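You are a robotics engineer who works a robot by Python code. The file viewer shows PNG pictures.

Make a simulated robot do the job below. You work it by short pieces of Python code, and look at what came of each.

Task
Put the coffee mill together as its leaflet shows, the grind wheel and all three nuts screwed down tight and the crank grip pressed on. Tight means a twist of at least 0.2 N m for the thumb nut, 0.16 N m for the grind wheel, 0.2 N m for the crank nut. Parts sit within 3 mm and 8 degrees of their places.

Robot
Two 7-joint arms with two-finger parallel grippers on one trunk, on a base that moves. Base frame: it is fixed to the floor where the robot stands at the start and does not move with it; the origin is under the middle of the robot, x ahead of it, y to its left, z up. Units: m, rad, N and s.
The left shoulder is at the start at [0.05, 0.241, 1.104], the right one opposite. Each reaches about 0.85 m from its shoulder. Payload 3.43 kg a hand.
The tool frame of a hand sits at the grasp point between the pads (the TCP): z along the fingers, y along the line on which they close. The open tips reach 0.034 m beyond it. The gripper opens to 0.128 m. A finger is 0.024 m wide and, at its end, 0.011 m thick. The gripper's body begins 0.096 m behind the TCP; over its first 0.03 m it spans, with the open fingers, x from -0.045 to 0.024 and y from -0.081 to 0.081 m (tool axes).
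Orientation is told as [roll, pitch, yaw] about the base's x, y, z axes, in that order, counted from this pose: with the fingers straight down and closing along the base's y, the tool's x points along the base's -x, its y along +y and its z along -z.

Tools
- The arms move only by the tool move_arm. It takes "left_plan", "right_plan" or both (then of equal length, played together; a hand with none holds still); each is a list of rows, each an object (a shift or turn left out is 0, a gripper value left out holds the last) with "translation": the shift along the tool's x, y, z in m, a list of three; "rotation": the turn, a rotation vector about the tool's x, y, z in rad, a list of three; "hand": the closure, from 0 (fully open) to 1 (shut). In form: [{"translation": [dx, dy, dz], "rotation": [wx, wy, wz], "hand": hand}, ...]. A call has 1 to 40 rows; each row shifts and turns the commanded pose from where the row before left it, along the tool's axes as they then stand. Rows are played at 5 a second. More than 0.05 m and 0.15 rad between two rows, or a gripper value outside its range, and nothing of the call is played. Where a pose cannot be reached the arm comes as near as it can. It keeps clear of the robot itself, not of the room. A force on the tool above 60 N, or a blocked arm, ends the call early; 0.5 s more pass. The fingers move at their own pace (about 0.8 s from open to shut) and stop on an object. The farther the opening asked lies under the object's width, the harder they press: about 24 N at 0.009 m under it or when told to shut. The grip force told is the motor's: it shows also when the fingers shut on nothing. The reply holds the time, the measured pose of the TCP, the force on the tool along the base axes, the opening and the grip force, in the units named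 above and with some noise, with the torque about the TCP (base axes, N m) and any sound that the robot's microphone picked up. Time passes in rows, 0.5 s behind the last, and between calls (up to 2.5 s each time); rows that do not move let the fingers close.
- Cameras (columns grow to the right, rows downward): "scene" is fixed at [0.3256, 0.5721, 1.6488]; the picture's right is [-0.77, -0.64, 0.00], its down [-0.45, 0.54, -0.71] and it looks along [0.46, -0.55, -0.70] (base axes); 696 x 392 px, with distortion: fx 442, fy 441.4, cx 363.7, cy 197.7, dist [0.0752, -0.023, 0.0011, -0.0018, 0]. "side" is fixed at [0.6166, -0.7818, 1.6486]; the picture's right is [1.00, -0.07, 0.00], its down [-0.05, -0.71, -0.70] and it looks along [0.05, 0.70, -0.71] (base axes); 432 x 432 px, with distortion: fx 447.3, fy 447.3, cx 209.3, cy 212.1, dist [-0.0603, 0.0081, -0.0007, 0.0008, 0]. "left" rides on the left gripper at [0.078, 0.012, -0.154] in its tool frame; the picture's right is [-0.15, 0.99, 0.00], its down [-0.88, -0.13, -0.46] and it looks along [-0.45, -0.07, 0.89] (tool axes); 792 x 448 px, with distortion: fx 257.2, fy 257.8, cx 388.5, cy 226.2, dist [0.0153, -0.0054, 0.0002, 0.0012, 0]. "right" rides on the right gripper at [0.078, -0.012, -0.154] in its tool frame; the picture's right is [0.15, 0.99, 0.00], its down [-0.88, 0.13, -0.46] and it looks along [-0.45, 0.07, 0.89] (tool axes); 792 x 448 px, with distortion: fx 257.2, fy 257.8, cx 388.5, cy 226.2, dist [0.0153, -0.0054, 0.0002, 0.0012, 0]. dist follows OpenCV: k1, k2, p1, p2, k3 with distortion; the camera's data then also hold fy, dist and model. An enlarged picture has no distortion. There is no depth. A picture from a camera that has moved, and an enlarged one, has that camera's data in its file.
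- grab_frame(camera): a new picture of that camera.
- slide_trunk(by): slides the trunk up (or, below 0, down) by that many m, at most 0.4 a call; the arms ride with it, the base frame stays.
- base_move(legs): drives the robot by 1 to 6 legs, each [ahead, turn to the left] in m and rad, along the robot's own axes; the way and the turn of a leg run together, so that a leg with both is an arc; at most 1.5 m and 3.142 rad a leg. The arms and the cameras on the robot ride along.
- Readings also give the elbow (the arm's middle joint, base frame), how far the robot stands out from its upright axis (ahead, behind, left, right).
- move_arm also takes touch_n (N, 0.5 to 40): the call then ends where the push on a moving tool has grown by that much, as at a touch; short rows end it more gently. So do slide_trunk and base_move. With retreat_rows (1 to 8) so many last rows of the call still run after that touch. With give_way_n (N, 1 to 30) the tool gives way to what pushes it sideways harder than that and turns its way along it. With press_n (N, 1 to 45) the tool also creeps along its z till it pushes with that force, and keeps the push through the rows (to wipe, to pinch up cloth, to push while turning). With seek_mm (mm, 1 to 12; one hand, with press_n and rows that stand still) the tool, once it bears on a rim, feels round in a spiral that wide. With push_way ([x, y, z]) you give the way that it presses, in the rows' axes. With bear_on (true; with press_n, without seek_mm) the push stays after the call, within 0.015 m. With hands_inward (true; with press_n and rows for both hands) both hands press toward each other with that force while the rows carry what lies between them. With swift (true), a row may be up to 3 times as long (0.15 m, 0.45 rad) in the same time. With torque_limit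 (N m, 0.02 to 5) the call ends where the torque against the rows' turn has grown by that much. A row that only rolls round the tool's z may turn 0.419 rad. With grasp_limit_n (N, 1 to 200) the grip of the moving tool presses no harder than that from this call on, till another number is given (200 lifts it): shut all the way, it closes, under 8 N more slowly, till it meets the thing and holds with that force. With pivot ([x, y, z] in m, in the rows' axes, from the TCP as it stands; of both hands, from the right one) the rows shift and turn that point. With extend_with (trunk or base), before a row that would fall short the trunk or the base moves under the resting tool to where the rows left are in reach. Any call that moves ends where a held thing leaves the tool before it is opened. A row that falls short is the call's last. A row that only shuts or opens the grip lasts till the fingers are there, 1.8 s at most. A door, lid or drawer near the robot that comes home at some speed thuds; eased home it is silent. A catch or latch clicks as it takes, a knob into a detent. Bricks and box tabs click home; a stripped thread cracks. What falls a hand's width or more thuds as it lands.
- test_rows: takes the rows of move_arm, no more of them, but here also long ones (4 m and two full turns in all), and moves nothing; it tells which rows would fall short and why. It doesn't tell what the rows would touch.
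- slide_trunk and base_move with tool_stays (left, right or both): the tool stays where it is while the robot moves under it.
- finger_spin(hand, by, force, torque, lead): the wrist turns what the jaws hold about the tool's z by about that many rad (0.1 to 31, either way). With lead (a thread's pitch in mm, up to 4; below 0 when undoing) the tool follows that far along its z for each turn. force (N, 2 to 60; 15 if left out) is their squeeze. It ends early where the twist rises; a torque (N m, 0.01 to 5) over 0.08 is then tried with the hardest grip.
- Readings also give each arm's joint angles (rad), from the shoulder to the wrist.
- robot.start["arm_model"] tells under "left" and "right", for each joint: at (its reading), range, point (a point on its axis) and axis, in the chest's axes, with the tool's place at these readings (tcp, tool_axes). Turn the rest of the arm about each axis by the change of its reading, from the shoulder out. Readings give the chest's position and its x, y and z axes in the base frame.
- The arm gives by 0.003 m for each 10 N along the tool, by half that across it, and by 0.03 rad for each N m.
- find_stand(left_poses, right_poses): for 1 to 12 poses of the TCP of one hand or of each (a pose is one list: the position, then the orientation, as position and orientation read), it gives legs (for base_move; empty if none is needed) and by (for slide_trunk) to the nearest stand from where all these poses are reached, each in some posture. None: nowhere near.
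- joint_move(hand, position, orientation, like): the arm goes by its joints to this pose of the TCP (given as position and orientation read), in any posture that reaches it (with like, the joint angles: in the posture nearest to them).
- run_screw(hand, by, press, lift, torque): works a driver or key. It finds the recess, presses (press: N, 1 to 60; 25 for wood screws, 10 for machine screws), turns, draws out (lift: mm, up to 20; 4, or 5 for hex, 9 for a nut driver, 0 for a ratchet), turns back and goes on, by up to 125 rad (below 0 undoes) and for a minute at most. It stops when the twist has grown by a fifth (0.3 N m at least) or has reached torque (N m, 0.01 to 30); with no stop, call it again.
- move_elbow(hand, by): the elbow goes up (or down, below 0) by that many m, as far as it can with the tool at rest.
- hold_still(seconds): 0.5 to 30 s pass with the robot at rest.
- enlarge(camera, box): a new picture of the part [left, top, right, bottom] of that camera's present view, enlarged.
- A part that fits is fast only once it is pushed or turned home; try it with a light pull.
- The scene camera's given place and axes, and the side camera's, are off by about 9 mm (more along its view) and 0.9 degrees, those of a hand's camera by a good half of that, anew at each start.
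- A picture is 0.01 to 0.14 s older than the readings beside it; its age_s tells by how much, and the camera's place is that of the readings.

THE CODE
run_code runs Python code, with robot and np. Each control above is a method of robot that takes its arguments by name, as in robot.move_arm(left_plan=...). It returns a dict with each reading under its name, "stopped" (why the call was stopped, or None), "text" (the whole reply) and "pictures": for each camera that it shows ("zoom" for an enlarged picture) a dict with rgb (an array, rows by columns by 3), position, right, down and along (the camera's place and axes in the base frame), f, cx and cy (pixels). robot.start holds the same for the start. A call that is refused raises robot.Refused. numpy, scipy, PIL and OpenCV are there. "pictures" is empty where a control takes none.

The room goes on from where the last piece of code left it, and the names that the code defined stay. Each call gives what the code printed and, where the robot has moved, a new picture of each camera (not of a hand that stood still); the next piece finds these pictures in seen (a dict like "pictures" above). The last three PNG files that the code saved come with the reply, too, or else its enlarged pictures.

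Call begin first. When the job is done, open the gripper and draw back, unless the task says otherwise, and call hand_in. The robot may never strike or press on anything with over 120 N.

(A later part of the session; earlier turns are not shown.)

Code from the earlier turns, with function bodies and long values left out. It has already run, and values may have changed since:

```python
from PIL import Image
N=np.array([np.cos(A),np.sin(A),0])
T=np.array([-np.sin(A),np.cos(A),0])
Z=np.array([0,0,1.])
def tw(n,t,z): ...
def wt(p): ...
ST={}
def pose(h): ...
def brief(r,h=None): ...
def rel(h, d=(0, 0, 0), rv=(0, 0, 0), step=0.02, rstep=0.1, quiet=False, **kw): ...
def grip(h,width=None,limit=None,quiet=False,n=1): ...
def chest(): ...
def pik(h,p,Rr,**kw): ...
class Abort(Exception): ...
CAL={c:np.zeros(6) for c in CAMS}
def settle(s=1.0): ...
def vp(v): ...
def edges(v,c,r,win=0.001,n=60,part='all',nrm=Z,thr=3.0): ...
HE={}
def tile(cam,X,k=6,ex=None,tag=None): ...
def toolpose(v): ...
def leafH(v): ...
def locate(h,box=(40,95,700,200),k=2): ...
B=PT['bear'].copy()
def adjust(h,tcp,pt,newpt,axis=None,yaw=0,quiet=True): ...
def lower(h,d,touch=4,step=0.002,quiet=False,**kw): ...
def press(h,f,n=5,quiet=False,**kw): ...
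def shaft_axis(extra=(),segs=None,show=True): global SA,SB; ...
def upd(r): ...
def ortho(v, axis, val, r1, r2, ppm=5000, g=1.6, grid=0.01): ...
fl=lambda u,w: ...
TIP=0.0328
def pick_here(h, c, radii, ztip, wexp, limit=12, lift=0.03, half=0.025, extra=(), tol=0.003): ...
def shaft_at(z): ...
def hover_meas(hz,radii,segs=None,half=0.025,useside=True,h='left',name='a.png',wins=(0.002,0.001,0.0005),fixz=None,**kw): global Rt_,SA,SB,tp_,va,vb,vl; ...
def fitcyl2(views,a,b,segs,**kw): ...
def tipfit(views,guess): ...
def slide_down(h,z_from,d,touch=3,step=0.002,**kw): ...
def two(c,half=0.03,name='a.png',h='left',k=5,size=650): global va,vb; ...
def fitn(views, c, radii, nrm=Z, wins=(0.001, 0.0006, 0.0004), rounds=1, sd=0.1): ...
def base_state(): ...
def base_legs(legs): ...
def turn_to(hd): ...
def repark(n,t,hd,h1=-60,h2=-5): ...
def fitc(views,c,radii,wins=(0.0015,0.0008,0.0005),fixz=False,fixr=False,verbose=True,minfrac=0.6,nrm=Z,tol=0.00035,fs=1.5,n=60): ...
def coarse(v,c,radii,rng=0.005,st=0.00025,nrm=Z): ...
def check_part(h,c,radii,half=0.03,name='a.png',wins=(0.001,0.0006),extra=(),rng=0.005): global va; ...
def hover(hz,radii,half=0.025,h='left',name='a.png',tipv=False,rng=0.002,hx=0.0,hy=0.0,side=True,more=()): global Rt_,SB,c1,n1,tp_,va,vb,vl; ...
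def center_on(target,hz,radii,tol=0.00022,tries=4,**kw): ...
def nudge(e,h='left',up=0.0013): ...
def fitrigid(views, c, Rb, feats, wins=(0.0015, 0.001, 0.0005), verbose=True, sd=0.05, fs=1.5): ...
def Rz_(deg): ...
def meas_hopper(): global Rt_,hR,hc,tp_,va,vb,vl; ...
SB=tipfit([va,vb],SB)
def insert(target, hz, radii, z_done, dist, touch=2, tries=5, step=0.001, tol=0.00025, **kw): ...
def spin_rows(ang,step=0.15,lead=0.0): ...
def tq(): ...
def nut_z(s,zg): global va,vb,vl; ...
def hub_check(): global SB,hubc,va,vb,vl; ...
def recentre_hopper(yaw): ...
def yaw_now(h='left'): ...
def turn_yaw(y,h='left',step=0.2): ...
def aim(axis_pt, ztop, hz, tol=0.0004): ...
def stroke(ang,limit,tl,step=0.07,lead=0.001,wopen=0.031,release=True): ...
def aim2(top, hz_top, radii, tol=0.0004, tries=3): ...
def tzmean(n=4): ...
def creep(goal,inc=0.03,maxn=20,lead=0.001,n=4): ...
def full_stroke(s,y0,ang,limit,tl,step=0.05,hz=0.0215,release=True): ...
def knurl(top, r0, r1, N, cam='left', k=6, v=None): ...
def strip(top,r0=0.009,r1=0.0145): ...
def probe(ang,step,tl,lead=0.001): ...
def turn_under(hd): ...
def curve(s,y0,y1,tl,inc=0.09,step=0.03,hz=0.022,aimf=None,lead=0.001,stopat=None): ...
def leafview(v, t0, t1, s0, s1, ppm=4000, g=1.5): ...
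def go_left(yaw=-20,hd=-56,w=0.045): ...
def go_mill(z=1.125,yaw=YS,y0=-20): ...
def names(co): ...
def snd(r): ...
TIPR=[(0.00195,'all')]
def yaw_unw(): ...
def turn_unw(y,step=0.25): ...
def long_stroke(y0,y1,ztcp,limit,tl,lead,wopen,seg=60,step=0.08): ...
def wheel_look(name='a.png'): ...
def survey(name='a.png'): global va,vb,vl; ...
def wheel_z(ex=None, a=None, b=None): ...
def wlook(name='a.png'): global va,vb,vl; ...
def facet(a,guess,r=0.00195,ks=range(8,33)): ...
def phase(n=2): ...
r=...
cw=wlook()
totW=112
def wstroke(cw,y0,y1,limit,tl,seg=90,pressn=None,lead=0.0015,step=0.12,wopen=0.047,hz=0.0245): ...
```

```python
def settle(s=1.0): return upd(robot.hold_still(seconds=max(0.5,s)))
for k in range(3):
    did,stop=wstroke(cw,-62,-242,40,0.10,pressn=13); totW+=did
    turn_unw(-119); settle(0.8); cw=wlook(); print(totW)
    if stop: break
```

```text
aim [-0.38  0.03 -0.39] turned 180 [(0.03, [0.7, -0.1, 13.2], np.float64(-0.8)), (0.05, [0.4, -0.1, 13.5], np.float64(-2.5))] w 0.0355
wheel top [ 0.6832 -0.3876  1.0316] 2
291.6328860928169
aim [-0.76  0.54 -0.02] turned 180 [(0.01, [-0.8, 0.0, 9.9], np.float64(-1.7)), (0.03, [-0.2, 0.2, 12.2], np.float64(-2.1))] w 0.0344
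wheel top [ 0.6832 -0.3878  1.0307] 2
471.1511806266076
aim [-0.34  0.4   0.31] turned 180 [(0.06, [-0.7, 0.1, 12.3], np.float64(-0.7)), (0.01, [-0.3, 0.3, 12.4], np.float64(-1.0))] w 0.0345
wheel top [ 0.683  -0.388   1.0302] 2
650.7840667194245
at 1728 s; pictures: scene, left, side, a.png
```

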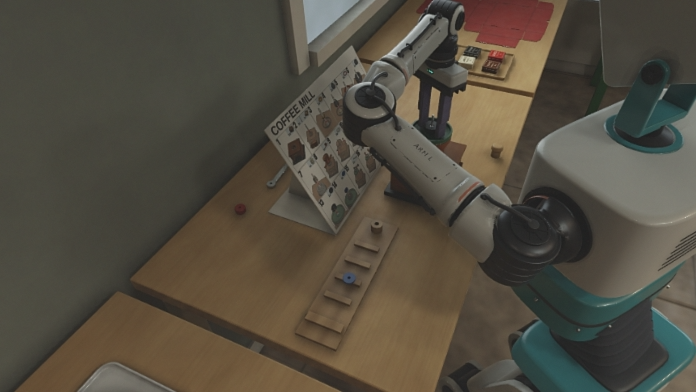

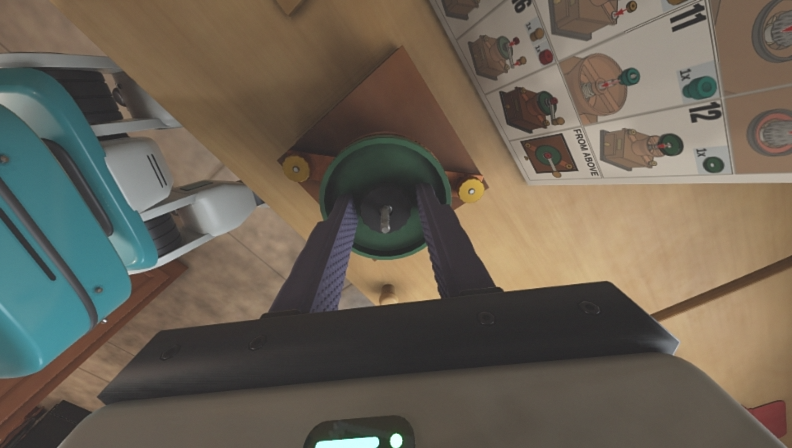

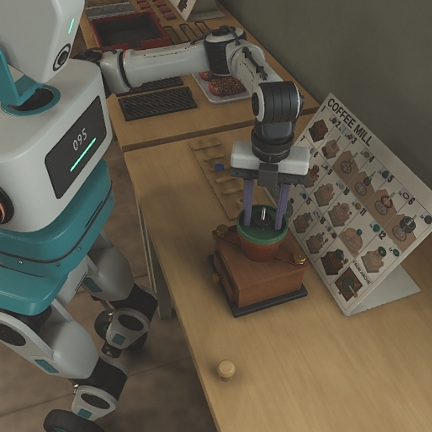

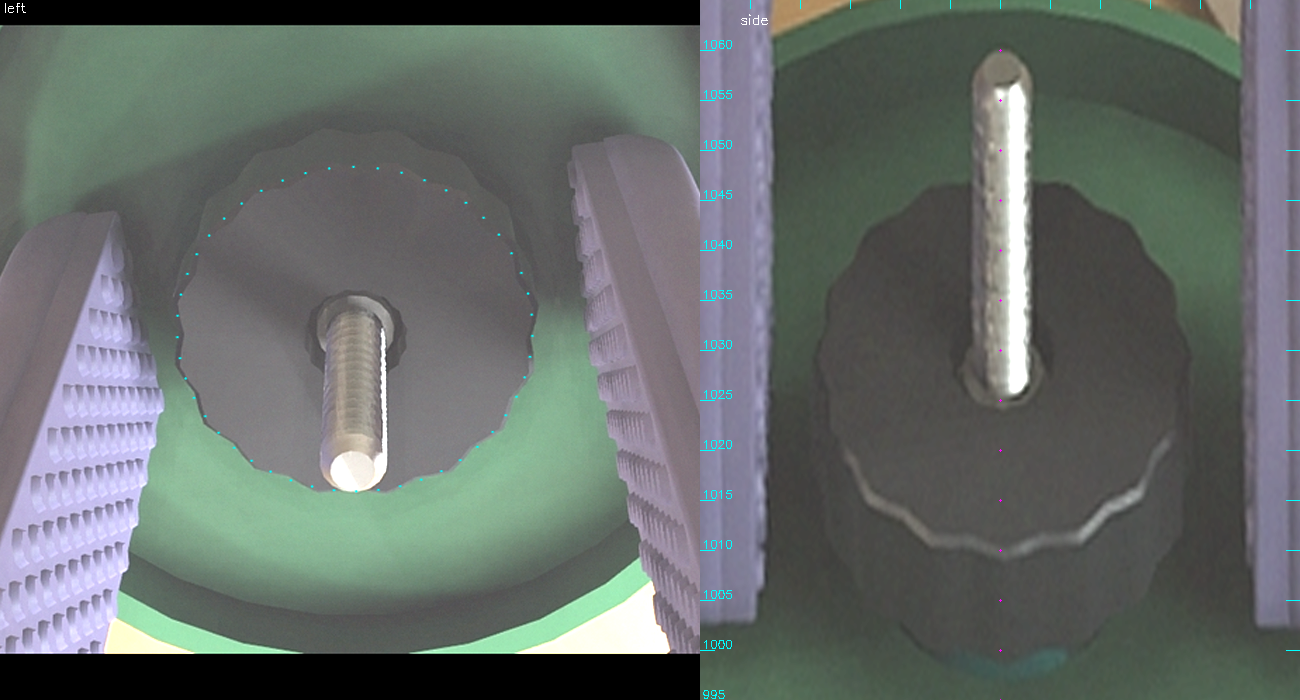

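```python
for k in range(3):
    did,stop=wstroke(cw,-62,-242,40,0.10,pressn=13,hz=0.025,seg=60); totW+=did
    turn_unw(-119); settle(0.8); cw=wlook(); print(totW,wt(pose('left')[0]))
    if stop: break
```

```text
aim [-0.04 -0.16 -0.49] turned 180 [(0.05, [-1.5, 0.3, 13.4], np.float64(-0.3)), (0.06, [-0.1, 0.7, 12.4], np.float64(-0.6)), (0.02, [0.0, -1.9, 11.4], np.float64(-2.1))] w 0.0343
wheel top [ 0.6831 -0.388   1.0294] 2
830.7607274893198 [ 0.6818 -0.3872  1.0485]
aim [ 0.33 -0.05 -0.71] turned 180 [(0.04, [-0.6, 0.3, 11.9], np.float64(-1.0)), (0.04, [0.4, 0.0, 12.5], np.float64(-1.2)), (0.04, [-0.7, 0.0, 12.5], np.float64(-0.6))] w 0.0344
wheel top [ 0.6831 -0.3879  1.0287] 2
1010.3936135821367 [ 0.6828 -0.388   1.0461]
aim [0.13 0.12 0.03] turned 179 [(0.03, [0.6, 0.9, 13.2], np.float64(-0.4)), (0.1, [0.7, 0.7, 12.8], np.float64(-0.4)), (0.03, [0.5, 1.2, 14.4], np.float64(-0.4))] w 0.0344
wheel top [ 0.6833 -0.3878  1.0284] 2
1189.8546123364144 [ 0.6818 -0.3868  1.0473]
at 1785 s; pictures: scene, side, a.png
```

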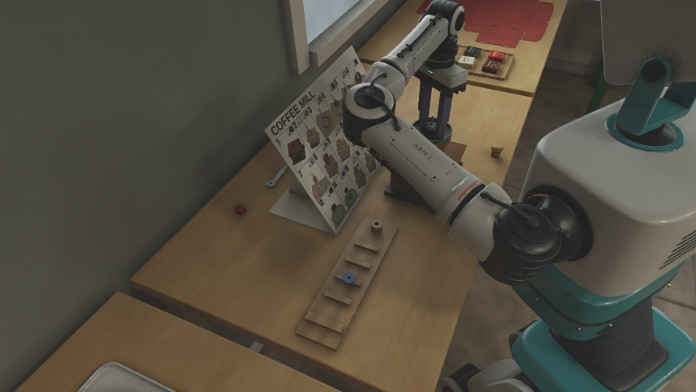

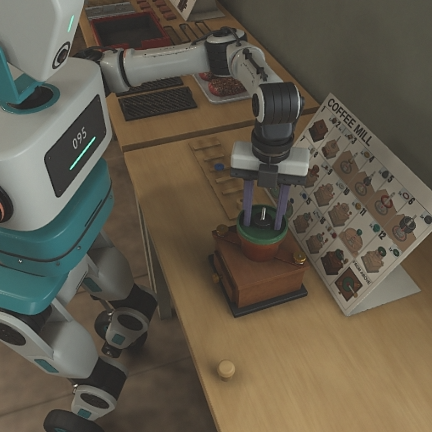

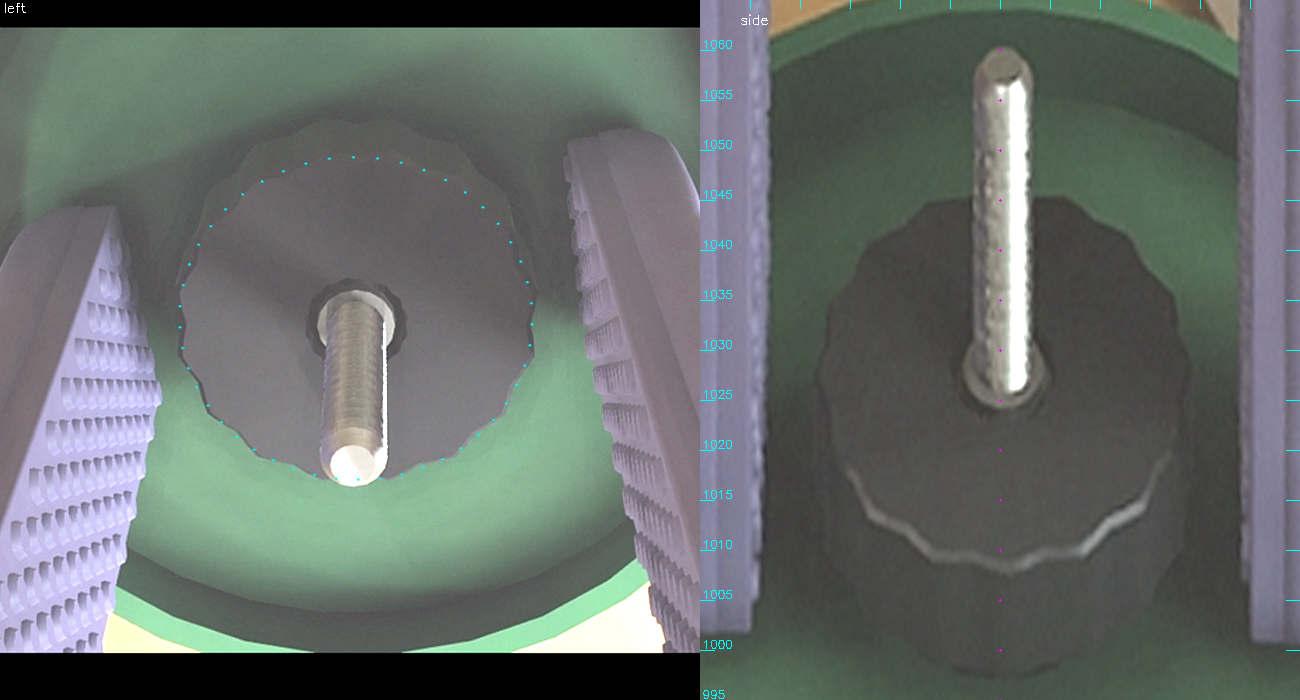

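```python
def ptest(pn,ang=22.5,n=2,y0=-190,hz=0.026,step=0.06):
    turn_unw(-119); dz=cw[2]+hz+0.001-pose('left')[0][2]
    if abs(dz)>0.0015: rel('left',(0,0,dz),step=0.004,quiet=True)
    settle(0.6); e,n_=aim(cw,cw[2],hz); turn_unw(y0); settle(0.6); b=tzmean(3); ph0=phase()
    grip('left',None,limit=40,n=1,quiet=True); out=[]; z0=pose('left')[0][2]
    for k in range(n):
        kw={'press_n':pn} if pn else {}
        r=upd(robot.move_arm(left_plan=([{}]*3 if pn and not out else [])+spin_rows(np.radians(ang),step),torque_limit=0.3,**kw))
        out.append((round(r['left_torque'][2]-b,2),r['left_contact_force'],round(float(pose('left')[0][2]-z0)*1000,1),snd(r)))
        if r['stopped'] or pose('left')[0][2]<1.0500: break
    if pn: rel('left',(0,0,pn*0.0003),step=0.004,quiet=True)
    grip('left',0.047,n=1,quiet=True); settle(0.5)
    print('press',pn,'turned',round(y0-yaw_unw(),1),'phase',ph0,'->',phase(),out)
ptest(0,ang=5,n=2,step=0.03); ptest(13,ang=15,n=2); ptest(25,ang=15,n=2)
Image.fromarray(np.zeros((8,8,3),np.uint8)).save('a.png')
```

```text
press 0 turned 9.9 phase (7.3, 0.0109) -> (-2.1, 0.008) [(0.02, [-0.3, -0.6, 0.8], 0.0, []), (0.02, [0.0, -0.5, -0.6], 0.0, [])]
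press 13 turned 29.8 phase (-2.2, 0.0119) -> (-9.3, 0.0113) [(0.05, [0.4, 0.6, 13.5], -0.5, []), (0.04, [0.8, 0.5, 13.3], -0.7, [])]
press 25 turned 29.8 phase (-10.2, 0.0113) -> (10.1, 0.0111) [(0.07, [-0.1, -0.3, 25.5], 0.8, []), (0.12, [-0.6, 1.0, 24.3], 0.7, [])]
at 1835 s; pictures: scene, left, side, a.png
```

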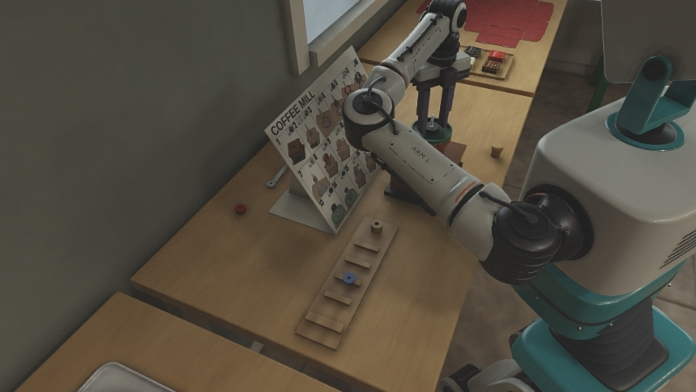

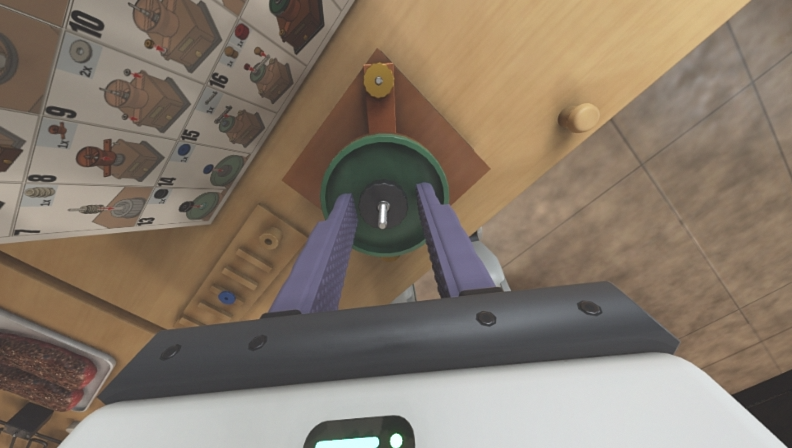

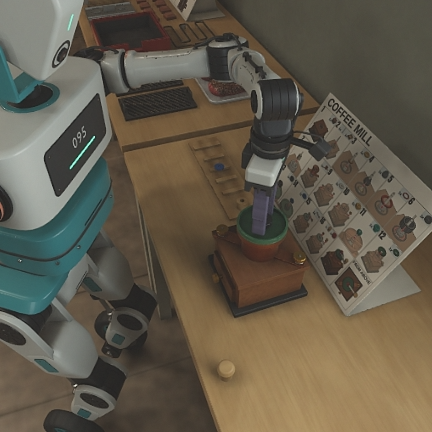

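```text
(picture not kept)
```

```python
def ptest2(pn,ang=11,n=4,y0=-188,hz=0.0245,step=0.065,tl=0.3):
    turn_unw(-119); dz=cw[2]+hz+0.001-pose('left')[0][2]
    if abs(dz)>0.0015: rel('left',(0,0,dz),step=0.004,quiet=True)
    settle(0.6); e,n_=aim(cw,cw[2],hz); turn_unw(y0); settle(0.6); b=tzmean(3)
    grip('left',None,limit=40,n=1,quiet=True); z0=pose('left')[0][2]; print('w',ST['left_width'],'phase',phase(1),'bias',b)
    for k in range(n):
        r=upd(robot.move_arm(left_plan=([{}]*4 if k==0 else [])+spin_rows(np.radians(ang),step),torque_limit=tl,press_n=pn))
        print(round(yaw_unw(),1),'tz',round(r['left_torque'][2]-b,2),r['left_contact_force'],'dz',round(float(pose('left')[0][2]-z0)*1000,1),'w',ST['left_width'],snd(r),phase(1))
        if r['stopped'] or pose('left')[0][2]<1.0490: break
    rel('left',(0,0,pn*0.0003),step=0.004,quiet=True); print(ST['left_contact_force'])
    grip('left',0.047,n=1,quiet=True); settle(0.5); print(phase())
ptest2(38)
Image.fromarray(np.zeros((8,8,3),np.uint8)).save('a.png')
```

```text
w 0.0364 phase (9.9, 0.0101) bias -0.016666666666666666
-190.3 tz 0.04 [-1.2, 1.5, 2.4] dz -8.0 w 0.0346 ['stopped in row 7 (left hand): the torque grew by the amount asked; the commanded pose is now the measured one'] (-3.1, 0.0121)
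[-1.3, -0.5, -13.1]
(-4.6, 0.0109)
at 1850 s; pictures: scene, left, side, a.png
```

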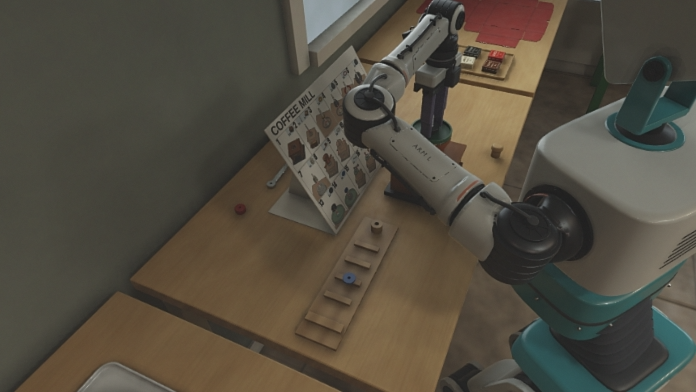

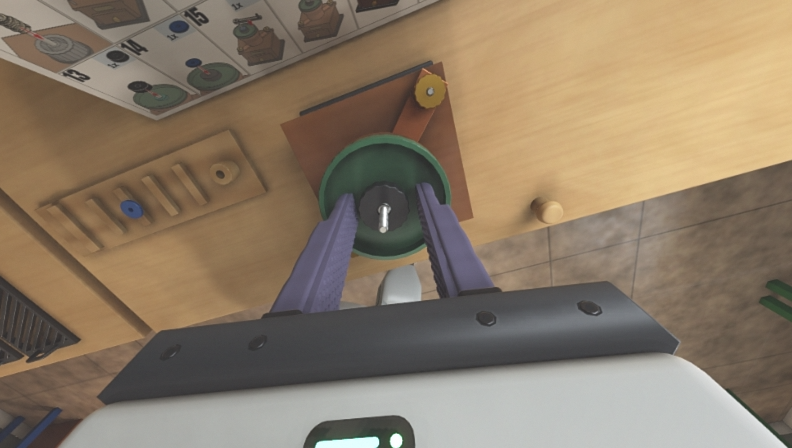

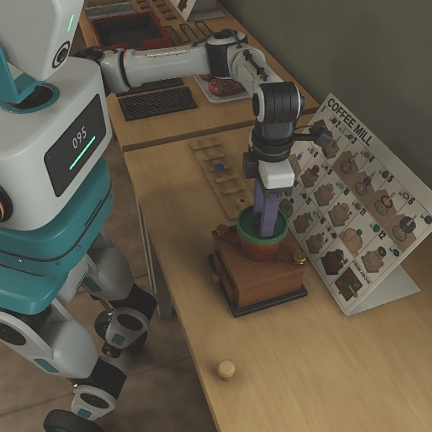

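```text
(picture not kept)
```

```python
rel('left',(0,0,0.06),step=0.012,quiet=True); turn_unw(-119); grip('left',0.09,quiet=True); settle(0.8)
sv=survey('b.png'); cw=wlook()
```

```text
lid
   centre [ 0.6832 -0.3881  1.0117] tilt deg (n,t) [-0.1  -0.02] inl 0.96
sA [ 0.6233 -0.3275  0.9619] shift mm [ 0.13  0.03 -0.12] 2
sB [ 0.7432 -0.4477  0.9618] shift mm [-0.01 -0.04 -0.16] 2
tip [ 0.6834 -0.3879  1.0591] shift mm [ 0.27 -0.3   0.35] 2
wheel top [ 0.6835 -0.3877  1.0285] 2
at 1856 s; pictures: scene, left, side, b.png, a.png
```

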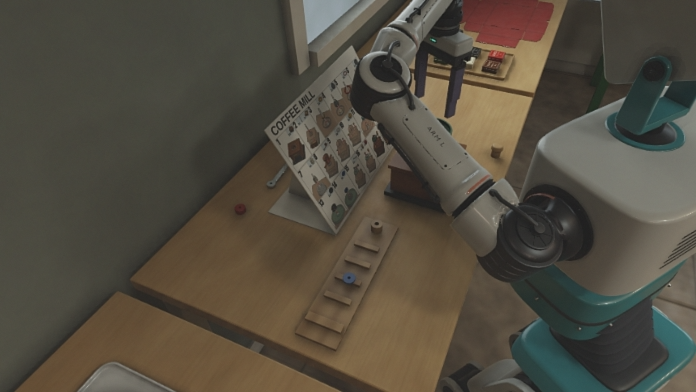

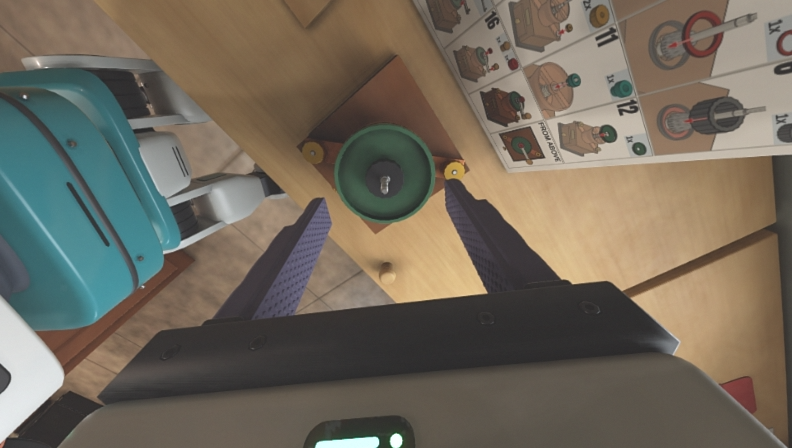

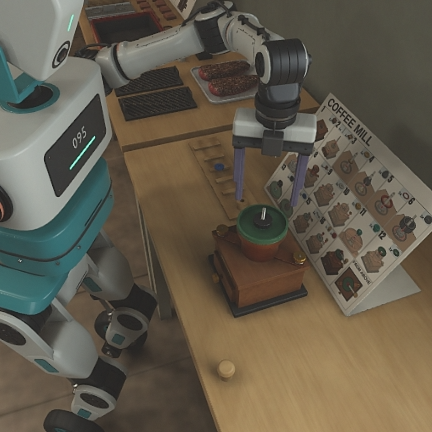

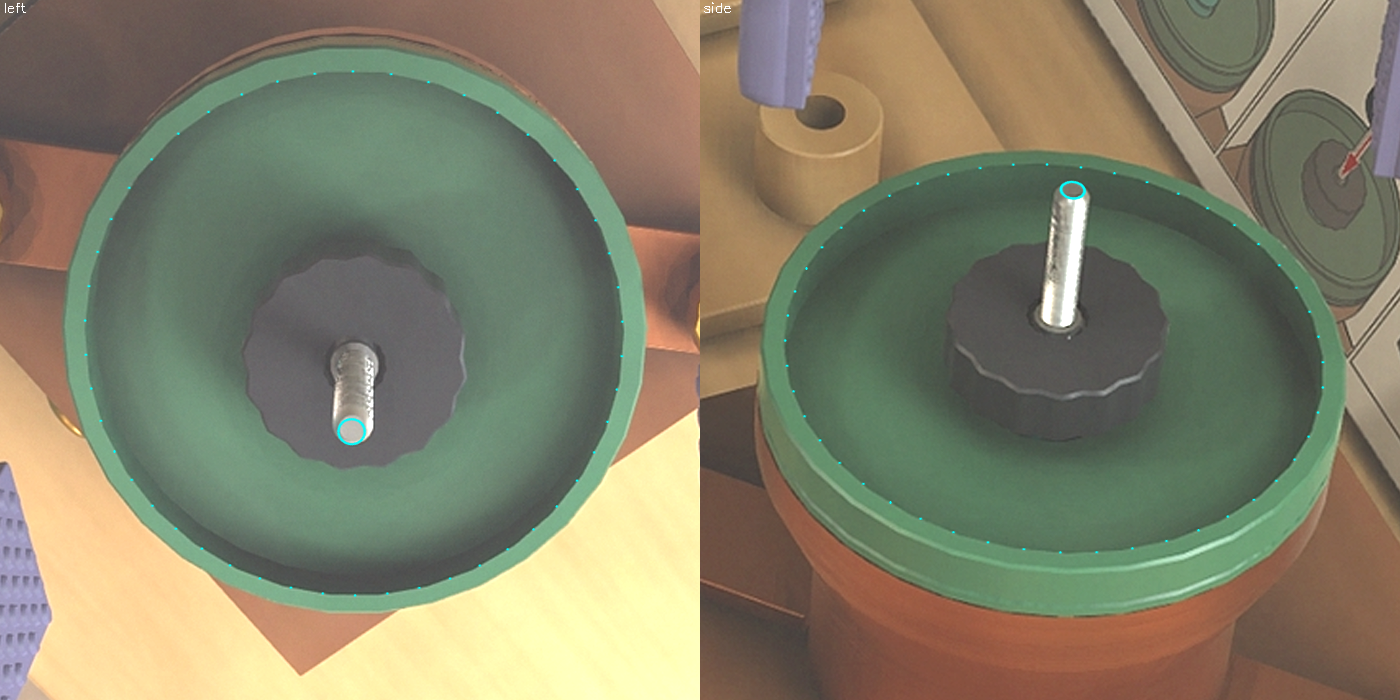

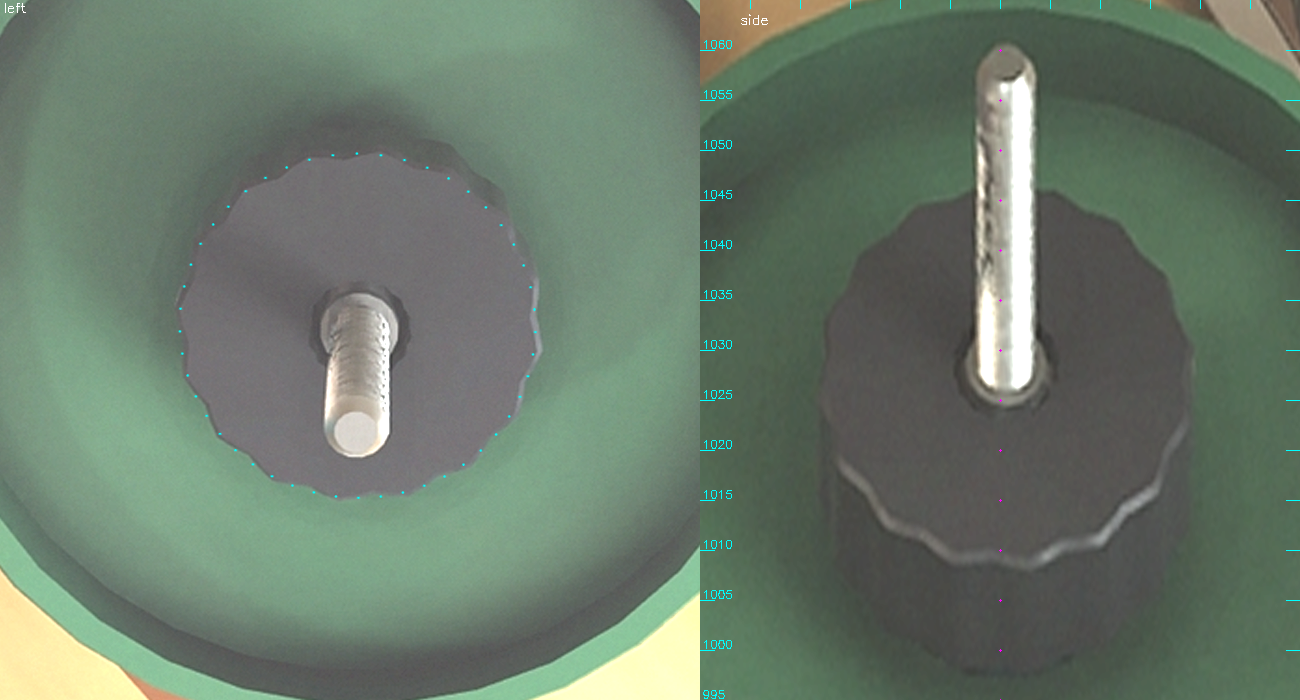

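```python
def to_wheel(hz=0.0235,w=0.05):
    vl=locate('left'); e=wt(cw-toolpose(vl)[0]); rel('left',(e[0],e[1],0),quiet=True); grip('left',w,quiet=True)
    lower('left',pose('left')[0][2]-(cw[2]+hz+0.001),touch=3,step=0.005,quiet=True); settle(0.6); return aim(cw,cw[2],hz)
def tip_app():
    # apparent height of the shaft tip in the side camera (mm), on the upright plane through the axis
    b=tile('side',SB,6); c0=coarse(b,SB,TIPR,0.004); cc,_,g=fitc([b],c0,TIPR,wins=(0.0008,0.0005),fixz=True,fixr=True,minfrac=0.3,verbose=False)
    p_=vp(b)[0]; d=cc-p_; h=np.r_[d[:2],0]/np.linalg.norm(d[:2]); s=((SB-p_)@h)/(d@h); return round(float((p_+s*d)[2]-SB[2])*1000,2)
print(to_wheel()); grip('left',None,limit=14,n=2,quiet=True); settle(0.6); z0=pose('left')[0][2]; print(ST['left_mean force'],tip_app())
for k in range(6):
    rel('left',(0,0,0.001),quiet=True); settle(0.8); print(k+1,round(float(pose('left')[0][2]-z0)*1000,1),ST['left_mean force'],tip_app())
    if ST['left_mean force'][2]<-6: break
two(np.r_[B[:2],1.03],0.035)
rel('left',(0,0,-0.001*(k+1)),step=0.001,touch_n=12,quiet=True); settle(0.8); print(ST['left_mean force'],tip_app())
grip('left',0.047,n=1,quiet=True); settle(0.6); print(tip_app())
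```

```text
went down 59.4 of 60.8 mm
(array([ 0.    , -0.0001,  0.    ]), 42)
[-0.1, -0.14, 0.05] -3.39
1 0.1 [0.24, -0.02, -1.92] -3.25
2 0.4 [-0.14, 0.16, -2.02] -3.0
3 2.9 [-0.8, 0.43, -1.98] -1.85
4 3.4 [-0.31, 0.1, -2.35] -0.66
5 3.6 [-0.58, 0.05, -4.94] -0.11
6 3.6 [-0.59, -0.2, -8.09] -0.4
[0.02, 0.1, -0.02] -1.92
-3.84
at 1878 s; pictures: scene, left, side, a.png
```

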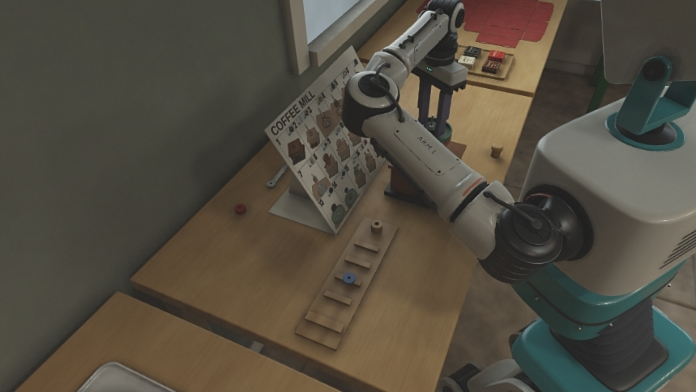

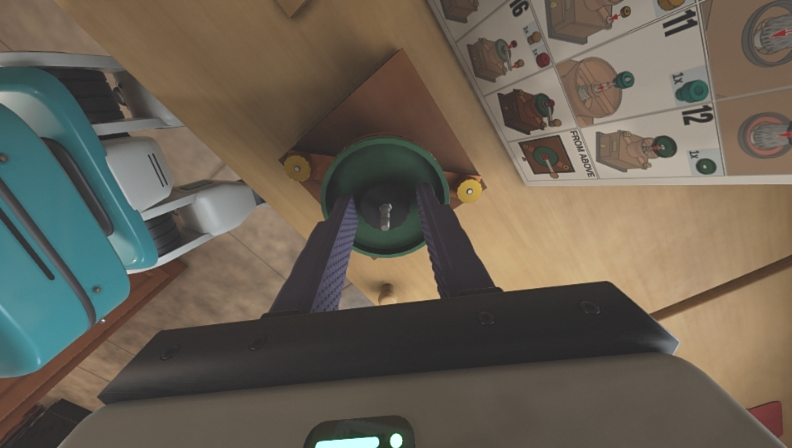

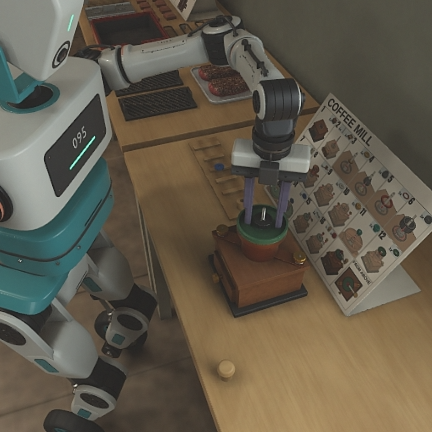

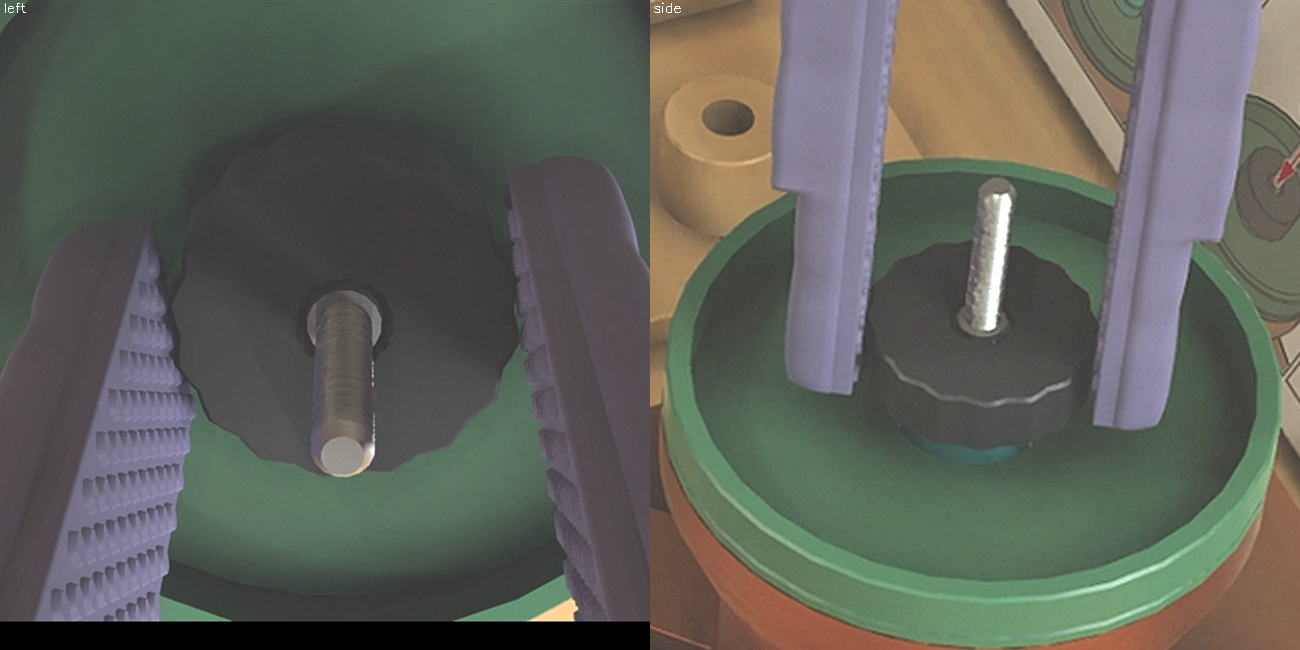

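```python
rel('left',(0,0,0.055),step=0.012,quiet=True)
def RS(az,dip=0,up=True):
    # fingers pointing along azimuth az (table frame), dipped by dip; camera above if up
    a=np.radians(az); d=np.radians(dip); zt=tw(np.cos(a)*np.cos(d),np.sin(a)*np.cos(d),-np.sin(d)); xt=tw(np.cos(a)*np.sin(d),np.sin(a)*np.sin(d),np.cos(d))*(1 if up else -1)
    return np.column_stack([xt,np.cross(zt,xt),zt])
brief(ST,'right'); print(wt(np.array(ST['right_elbow'])),wt(chest()[0]),list(CAL.keys()),list(HE.keys()))
W0=np.r_[B[:2],1.034]
for az in (10,35,60,85):
    for up in (True,False):
        Rr=RS(az,10,up); print(az,up); pik('right',W0-Rr[:,2]*0.022,Rr,nrand=10)
```

```text
right ntz [-0.0279 -0.7078  1.049 ] ori [  -0.2    0.  -103.9] F [-0.19, -0.19, 0.08] w 0.1274 g 0.2 q [ 1.24  2.43 -1.16  1.81 -1.28  1.7  -2.48]
  >> left joints allow a turn about the tool's z of: [2.618, -3.84]
[-0.1291 -0.4299  1.244 ] [ 0.2604 -0.142   1.1641] ['scene', 'side', 'left', 'right'] ['left', 'right']
10 True
  m0.22 [ 0.78  0.67 -1.08  2.29  0.15 -0.78 -2.27] elbow [ 0.22 -0.62  0.99] wrist [ 0.43 -0.43  1.08]
  m0.15 [ 0.22  0.11 -0.46  2.29 -2.71  1.03 -0.09] elbow [ 0.22 -0.44  0.87] wrist [ 0.43 -0.43  1.08]
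  m0.00 [ 0.04 -0.4  -0.22  2.29 -2.71  1.27 -0.65] elbow [ 0.26 -0.28  0.88] wrist [ 0.43 -0.43  1.08]
10 False
  m0.17 [ 0.09 -0.22 -0.29  2.29 -2.7   1.19  2.68] elbow [ 0.24 -0.33  0.87] wrist [ 0.43 -0.43  1.08]
  m0.10 [ 1.96  0.52 -2.32  2.29  2.76  0.93 -0.91] elbow [ 0.3  -0.63  1.26] wrist [ 0.43 -0.43  1.08]
  m0.03 [ 0.49  0.48 -0.76  2.29 -2.83  0.86 -2.7 ] elbow [ 0.21 -0.56  0.92] wrist [ 0.43 -0.43  1.08]
35 True
  m0.50 [ 1.59  0.84 -1.88  2.01 -2.01 -0.1   0.31] elbow [ 0.22 -0.67  1.16] wrist [ 0.47 -0.53  1.08]
  m0.50 [ 1.16  0.86 -1.37  2.01 -1.4   0.2  -0.46] elbow [ 0.21 -0.67  1.08] wrist [ 0.47 -0.53  1.08]
  m0.50 [ 0.49  0.43 -0.48  2.01 -1.81  0.9  -0.5 ] elbow [ 0.22 -0.55  0.92] wrist [ 0.47 -0.53  1.08]
  m0.50 [ 1.34  0.87 -1.58  2.01 -1.09  0.09 -0.71] elbow [ 0.21 -0.67  1.11] wrist [ 0.47 -0.53  1.08]
35 False
  m0.50 [ 1.09  0.84 -1.28  2.01  1.67 -0.26 -0.43] elbow [ 0.2  -0.66  1.07] wrist [ 0.47 -0.53  1.08]
  m0.50 [ 1.4   0.87 -1.65  2.01 -0.74  0.06  2.11] elbow [ 0.21 -0.67  1.13] wrist [ 0.47 -0.53  1.08]
  m0.50 [ 1.43  0.86 -1.69  2.01 -0.34  0.05  1.72] elbow [ 0.21 -0.67  1.13] wrist [ 0.47 -0.53  1.08]
  m0.50 [ 1.52  0.85 -1.8   2.01 -2.37 -0.06 -2.5 ] elbow [ 0.22 -0.67  1.15] wrist [ 0.47 -0.53  1.08]
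  m0.03 [ 1.65  0.83 -1.96  2.01 -1.84 -0.15 -2.97] elbow [ 0.23 -0.67  1.17] wrist [ 0.47 -0.53  1.08]
60 True
  m0.97 [ 1.14  0.66 -1.21  1.54 -0.62  0.88 -1.33] elbow [ 0.26 -0.65  1.06] wrist [ 0.56 -0.61  1.08]
  m0.82 [ 0.79  0.43 -0.61  1.54 -1.17  1.19 -1.05] elbow [ 0.27 -0.59  0.97] wrist [ 0.56 -0.61  1.08]
60 False
  m0.97 [ 1.32  0.7  -1.47  1.54 -0.36  0.81  1.64] elbow [ 0.26 -0.66  1.1 ] wrist [ 0.56 -0.61  1.08]
  m0.83 [ 0.82  0.47 -0.68  1.54  2.03 -1.14 -1.07] elbow [ 0.27 -0.6   0.98] wrist [ 0.56 -0.61  1.08]
  m0.27 [ 1.85  0.55 -2.29  1.54 -2.59 -0.86 -2.14] elbow [ 0.3  -0.64  1.23] wrist [ 0.56 -0.61  1.08]
85 True
  m0.49 [ 1.48  0.31 -1.72  0.85 -0.12  1.51 -1.75] elbow [ 0.37 -0.6   1.13] wrist [ 0.66 -0.64  1.08]
  m0.46 [ 1.34  0.31 -1.37  0.85 -0.42  1.55 -1.62] elbow [ 0.36 -0.6   1.1 ] wrist [ 0.66 -0.64  1.08]
85 False
  m0.46 [ 1.35  0.31 -1.39  0.85 -0.41  1.55  1.52] elbow [ 0.36 -0.6   1.1 ] wrist [ 0.66 -0.64  1.08]
  m0.33 [ 1.16  0.23 -0.88  0.85  2.28 -1.67 -1.46] elbow [ 0.37 -0.58  1.05] wrist [ 0.66 -0.64  1.08]
  m0.13 [ 1.69  0.22 -2.29  0.85 -2.73 -1.55 -1.98] elbow [ 0.39 -0.58  1.19] wrist [ 0.66 -0.64  1.08]
at 1880 s; pictures: scene, left, side
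```

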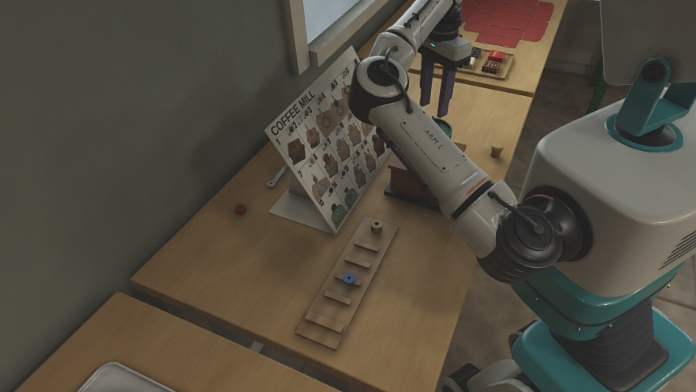

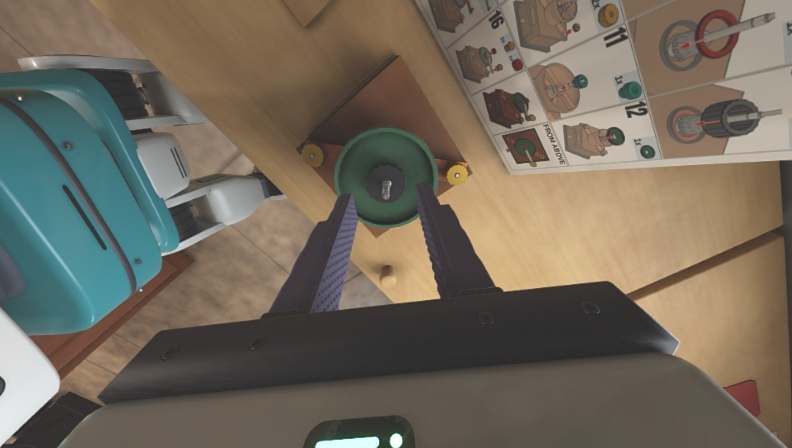

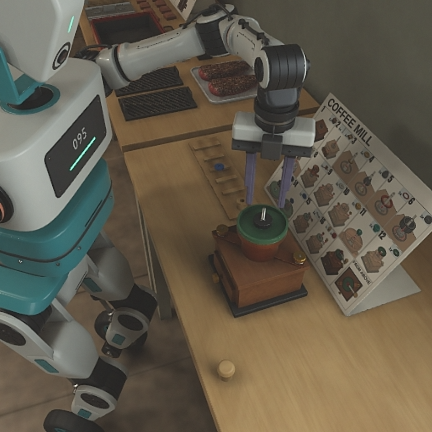

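```python
SB=sv['tip'].copy()
grip('left',None,limit=40,n=2)
vl=locate('left'); tp_,Rt_=toolpose(vl); e=wt(SB+Z*(TIP+0.003)-tp_); print(e); rel('left',e,step=0.005,touch_n=3,quiet=True); settle(0.8)
print(aim(SB,SB[2],TIP+0.003))
r=lower('left',0.006,touch=3,step=0.001); settle(0.6)
two(SB-Z*0.008,0.03)
```

```text
left ntz [ 0.6846 -0.3877  1.1058] ori [   0.1   -0.2 -118.9] F [0.16, -0.04, -0.05] w 0.0002 g 18.8 q [ 1.95  0.22 -1.55  1.28  1.9  -1.77 -0.38]
  >> left joints allow a turn about the tool's z of: [2.618, -3.84]
[-0.0006 -0.0005 -0.0116]
(array([-0.0006,  0.0003,  0.0001]), 46)
left ntz [ 0.6825 -0.3877  1.0914] ori [   0.1   -0.2 -118.9] F [0.1, 0.5, -0.1] w 0.0002 g 19.5 q [ 1.93  0.23 -1.57  1.31  1.89 -1.73 -0.37]
STOPPED: stopped in row 7 (left hand): the force on the tool changed by as much as was asked; the commanded pose now lies on the row's line, as far along as the tool got
  >> left joints allow a turn about the tool's z of: [2.618, -3.84] | stopped in row 7 (left hand): the force on the tool changed by as much as was asked; the commanded pose now lies on the row's line, as far along as the tool got
   went down 4.4 of 6.0 mm
at 1890 s; pictures: scene, left, side, a.png
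```

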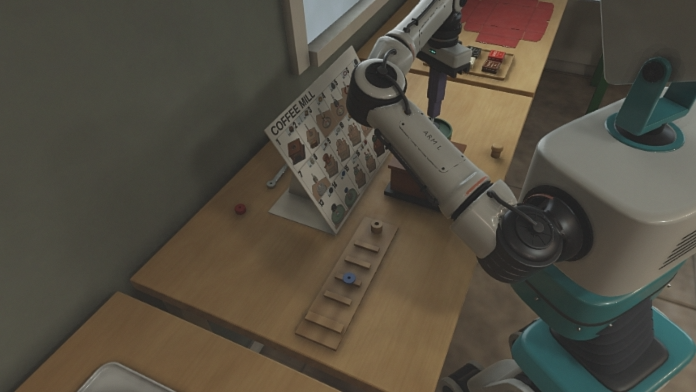

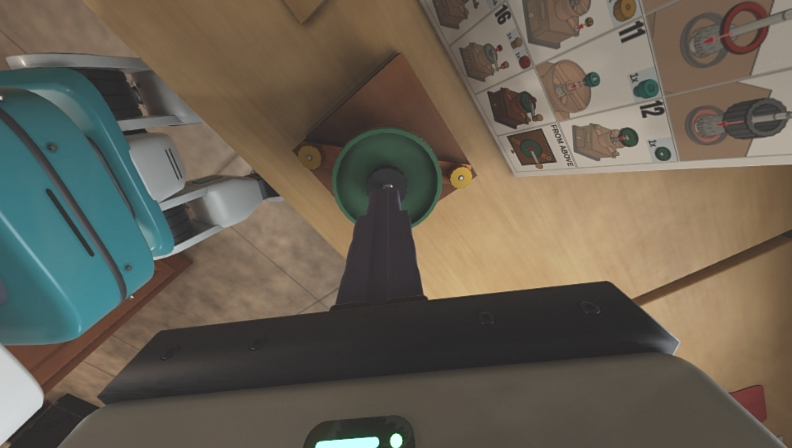

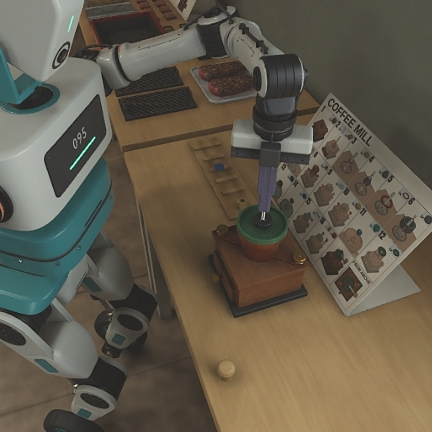

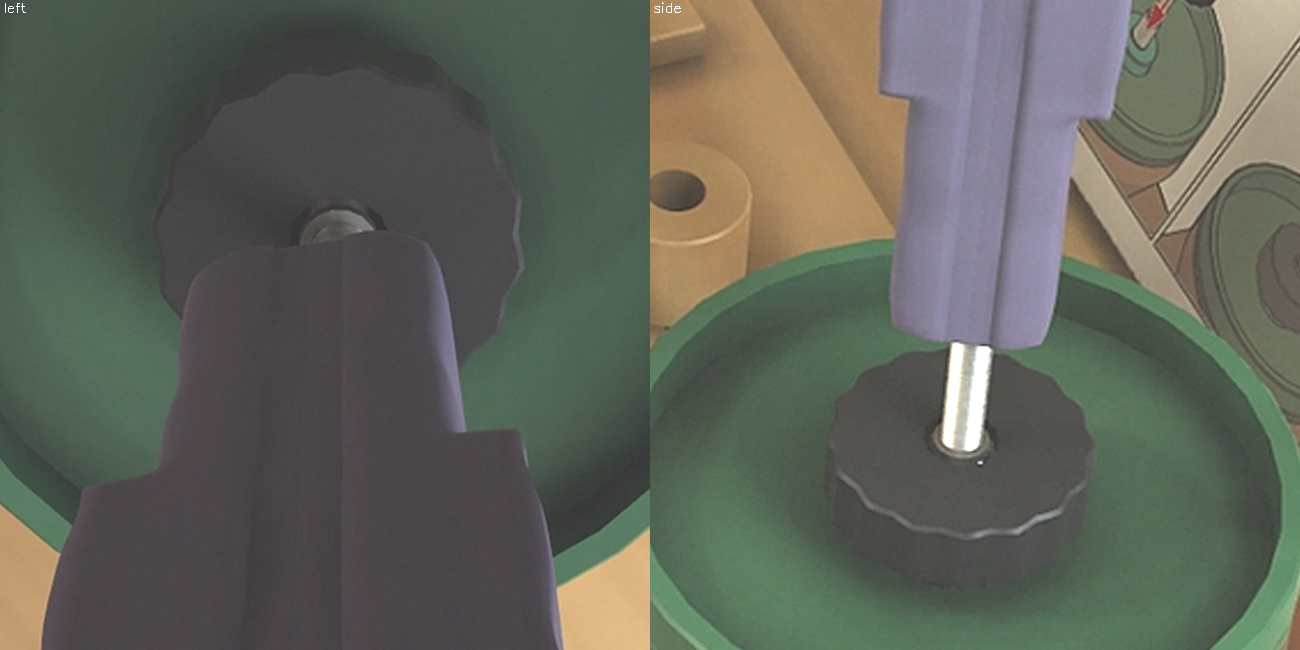

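```python
def lobes(cam='side',c=None,r=0.0182,k=16,part='all',v=None,win=0.0011):
    c=cw if c is None else c
    a=v or tile(cam,c,6); e=edges(a,c,r,win,n=320,thr=1.5,part=part); p_,Rn=vp(a)
    d=np.c_[(e[:,0]-a['cx'])/a['f'],(e[:,1]-a['cy'])/a['f'],np.ones(len(e))]@Rn.T; X=p_+d*((c[2]-p_[2])/d[:,2])[:,None]-c
    u=np.c_[X@N,X@T]; th=np.arctan2(u[:,1],u[:,0]); rad=np.hypot(*u.T)*1000
    M=np.column_stack([np.ones_like(th)]+[f(j*th) for j in (1,2) for f in (np.cos,np.sin)]); res=rad-M@np.linalg.lstsq(M,rad,rcond=None)[0]; res=np.clip(res,-0.7,0.7)
    h=2*np.mean(res*np.exp(1j*k*th)); return round(float(np.degrees(np.angle(h))/k),1),round(float(abs(h)),2)
b=tzmean(3); print(b,lobes())
for pn in (15,30):
    r=upd(robot.move_arm(left_plan=[{}]*6,press_n=pn)); print(pn,r['left_contact_force'],wt(pose('left')[0]),ST['left_width'],lobes(),snd(r))
    if ST['left_width']>0.002: break
    for k in range(3):
        r=upd(robot.move_arm(left_plan=spin_rows(np.radians(8),0.05),torque_limit=0.35,press_n=pn))
        print('  ',round(yaw_unw(),1),'tz',round(r['left_torque'][2]-b,2),r['left_contact_force'],'z',round(float(pose('left')[0][2]),4),'w',ST['left_width'],snd(r),lobes())
two(SB-Z*0.008,0.03)
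Fz=ST['left_contact_force'][2]; rel('left',(0,0,Fz*0.0003+0.003),step=0.003,quiet=True); brief(ST,'left')
```

```text
-0.006666666666666668 (1.4, 0.27)
15 [0.1, -0.4, 15.2] [ 0.6821 -0.3879  1.0912] 0.0002 (1.1, 0.15) []
   -127.0 tz 0.04 [-0.3, 0.0, 15.1] z 1.0912 w 0.0002 [] (0.8, 0.21)
   -135.2 tz 0.05 [-0.9, 0.1, 14.4] z 1.0912 w 0.0002 [] (1.0, 0.29)
   -143.2 tz 0.01 [-0.2, -0.1, 13.6] z 1.0917 w 0.0002 [] (1.9, 0.1)
30 [0.1, 1.6, 30.0] [ 0.6821 -0.3861  1.0916] 0.0002 (-0.0, 0.08) []
   -151.0 tz 0.07 [-0.1, 0.6, 28.6] z 1.0916 w 0.0002 [] (0.8, 0.09)
   -159.0 tz 0.01 [0.4, -0.2, 31.1] z 1.0915 w 0.0002 [] (0.6, 0.1)
   -167.0 tz 0.03 [-0.4, 0.3, 28.4] z 1.0915 w 0.0002 [] (-5.4, 0.07)
left ntz [ 0.6819 -0.3878  1.0923] ori [   0.3    0.1 -167.1] F [0.39, 1.07, 27.6] w 0.0002 g 19.6 q [ 1.86  0.23 -1.47  1.31  1.8  -1.8  -1.19]
  >> left joints allow a turn about the tool's z of: [1.745, -4.712]
at 1902 s; pictures: scene, left, side, a.png
```

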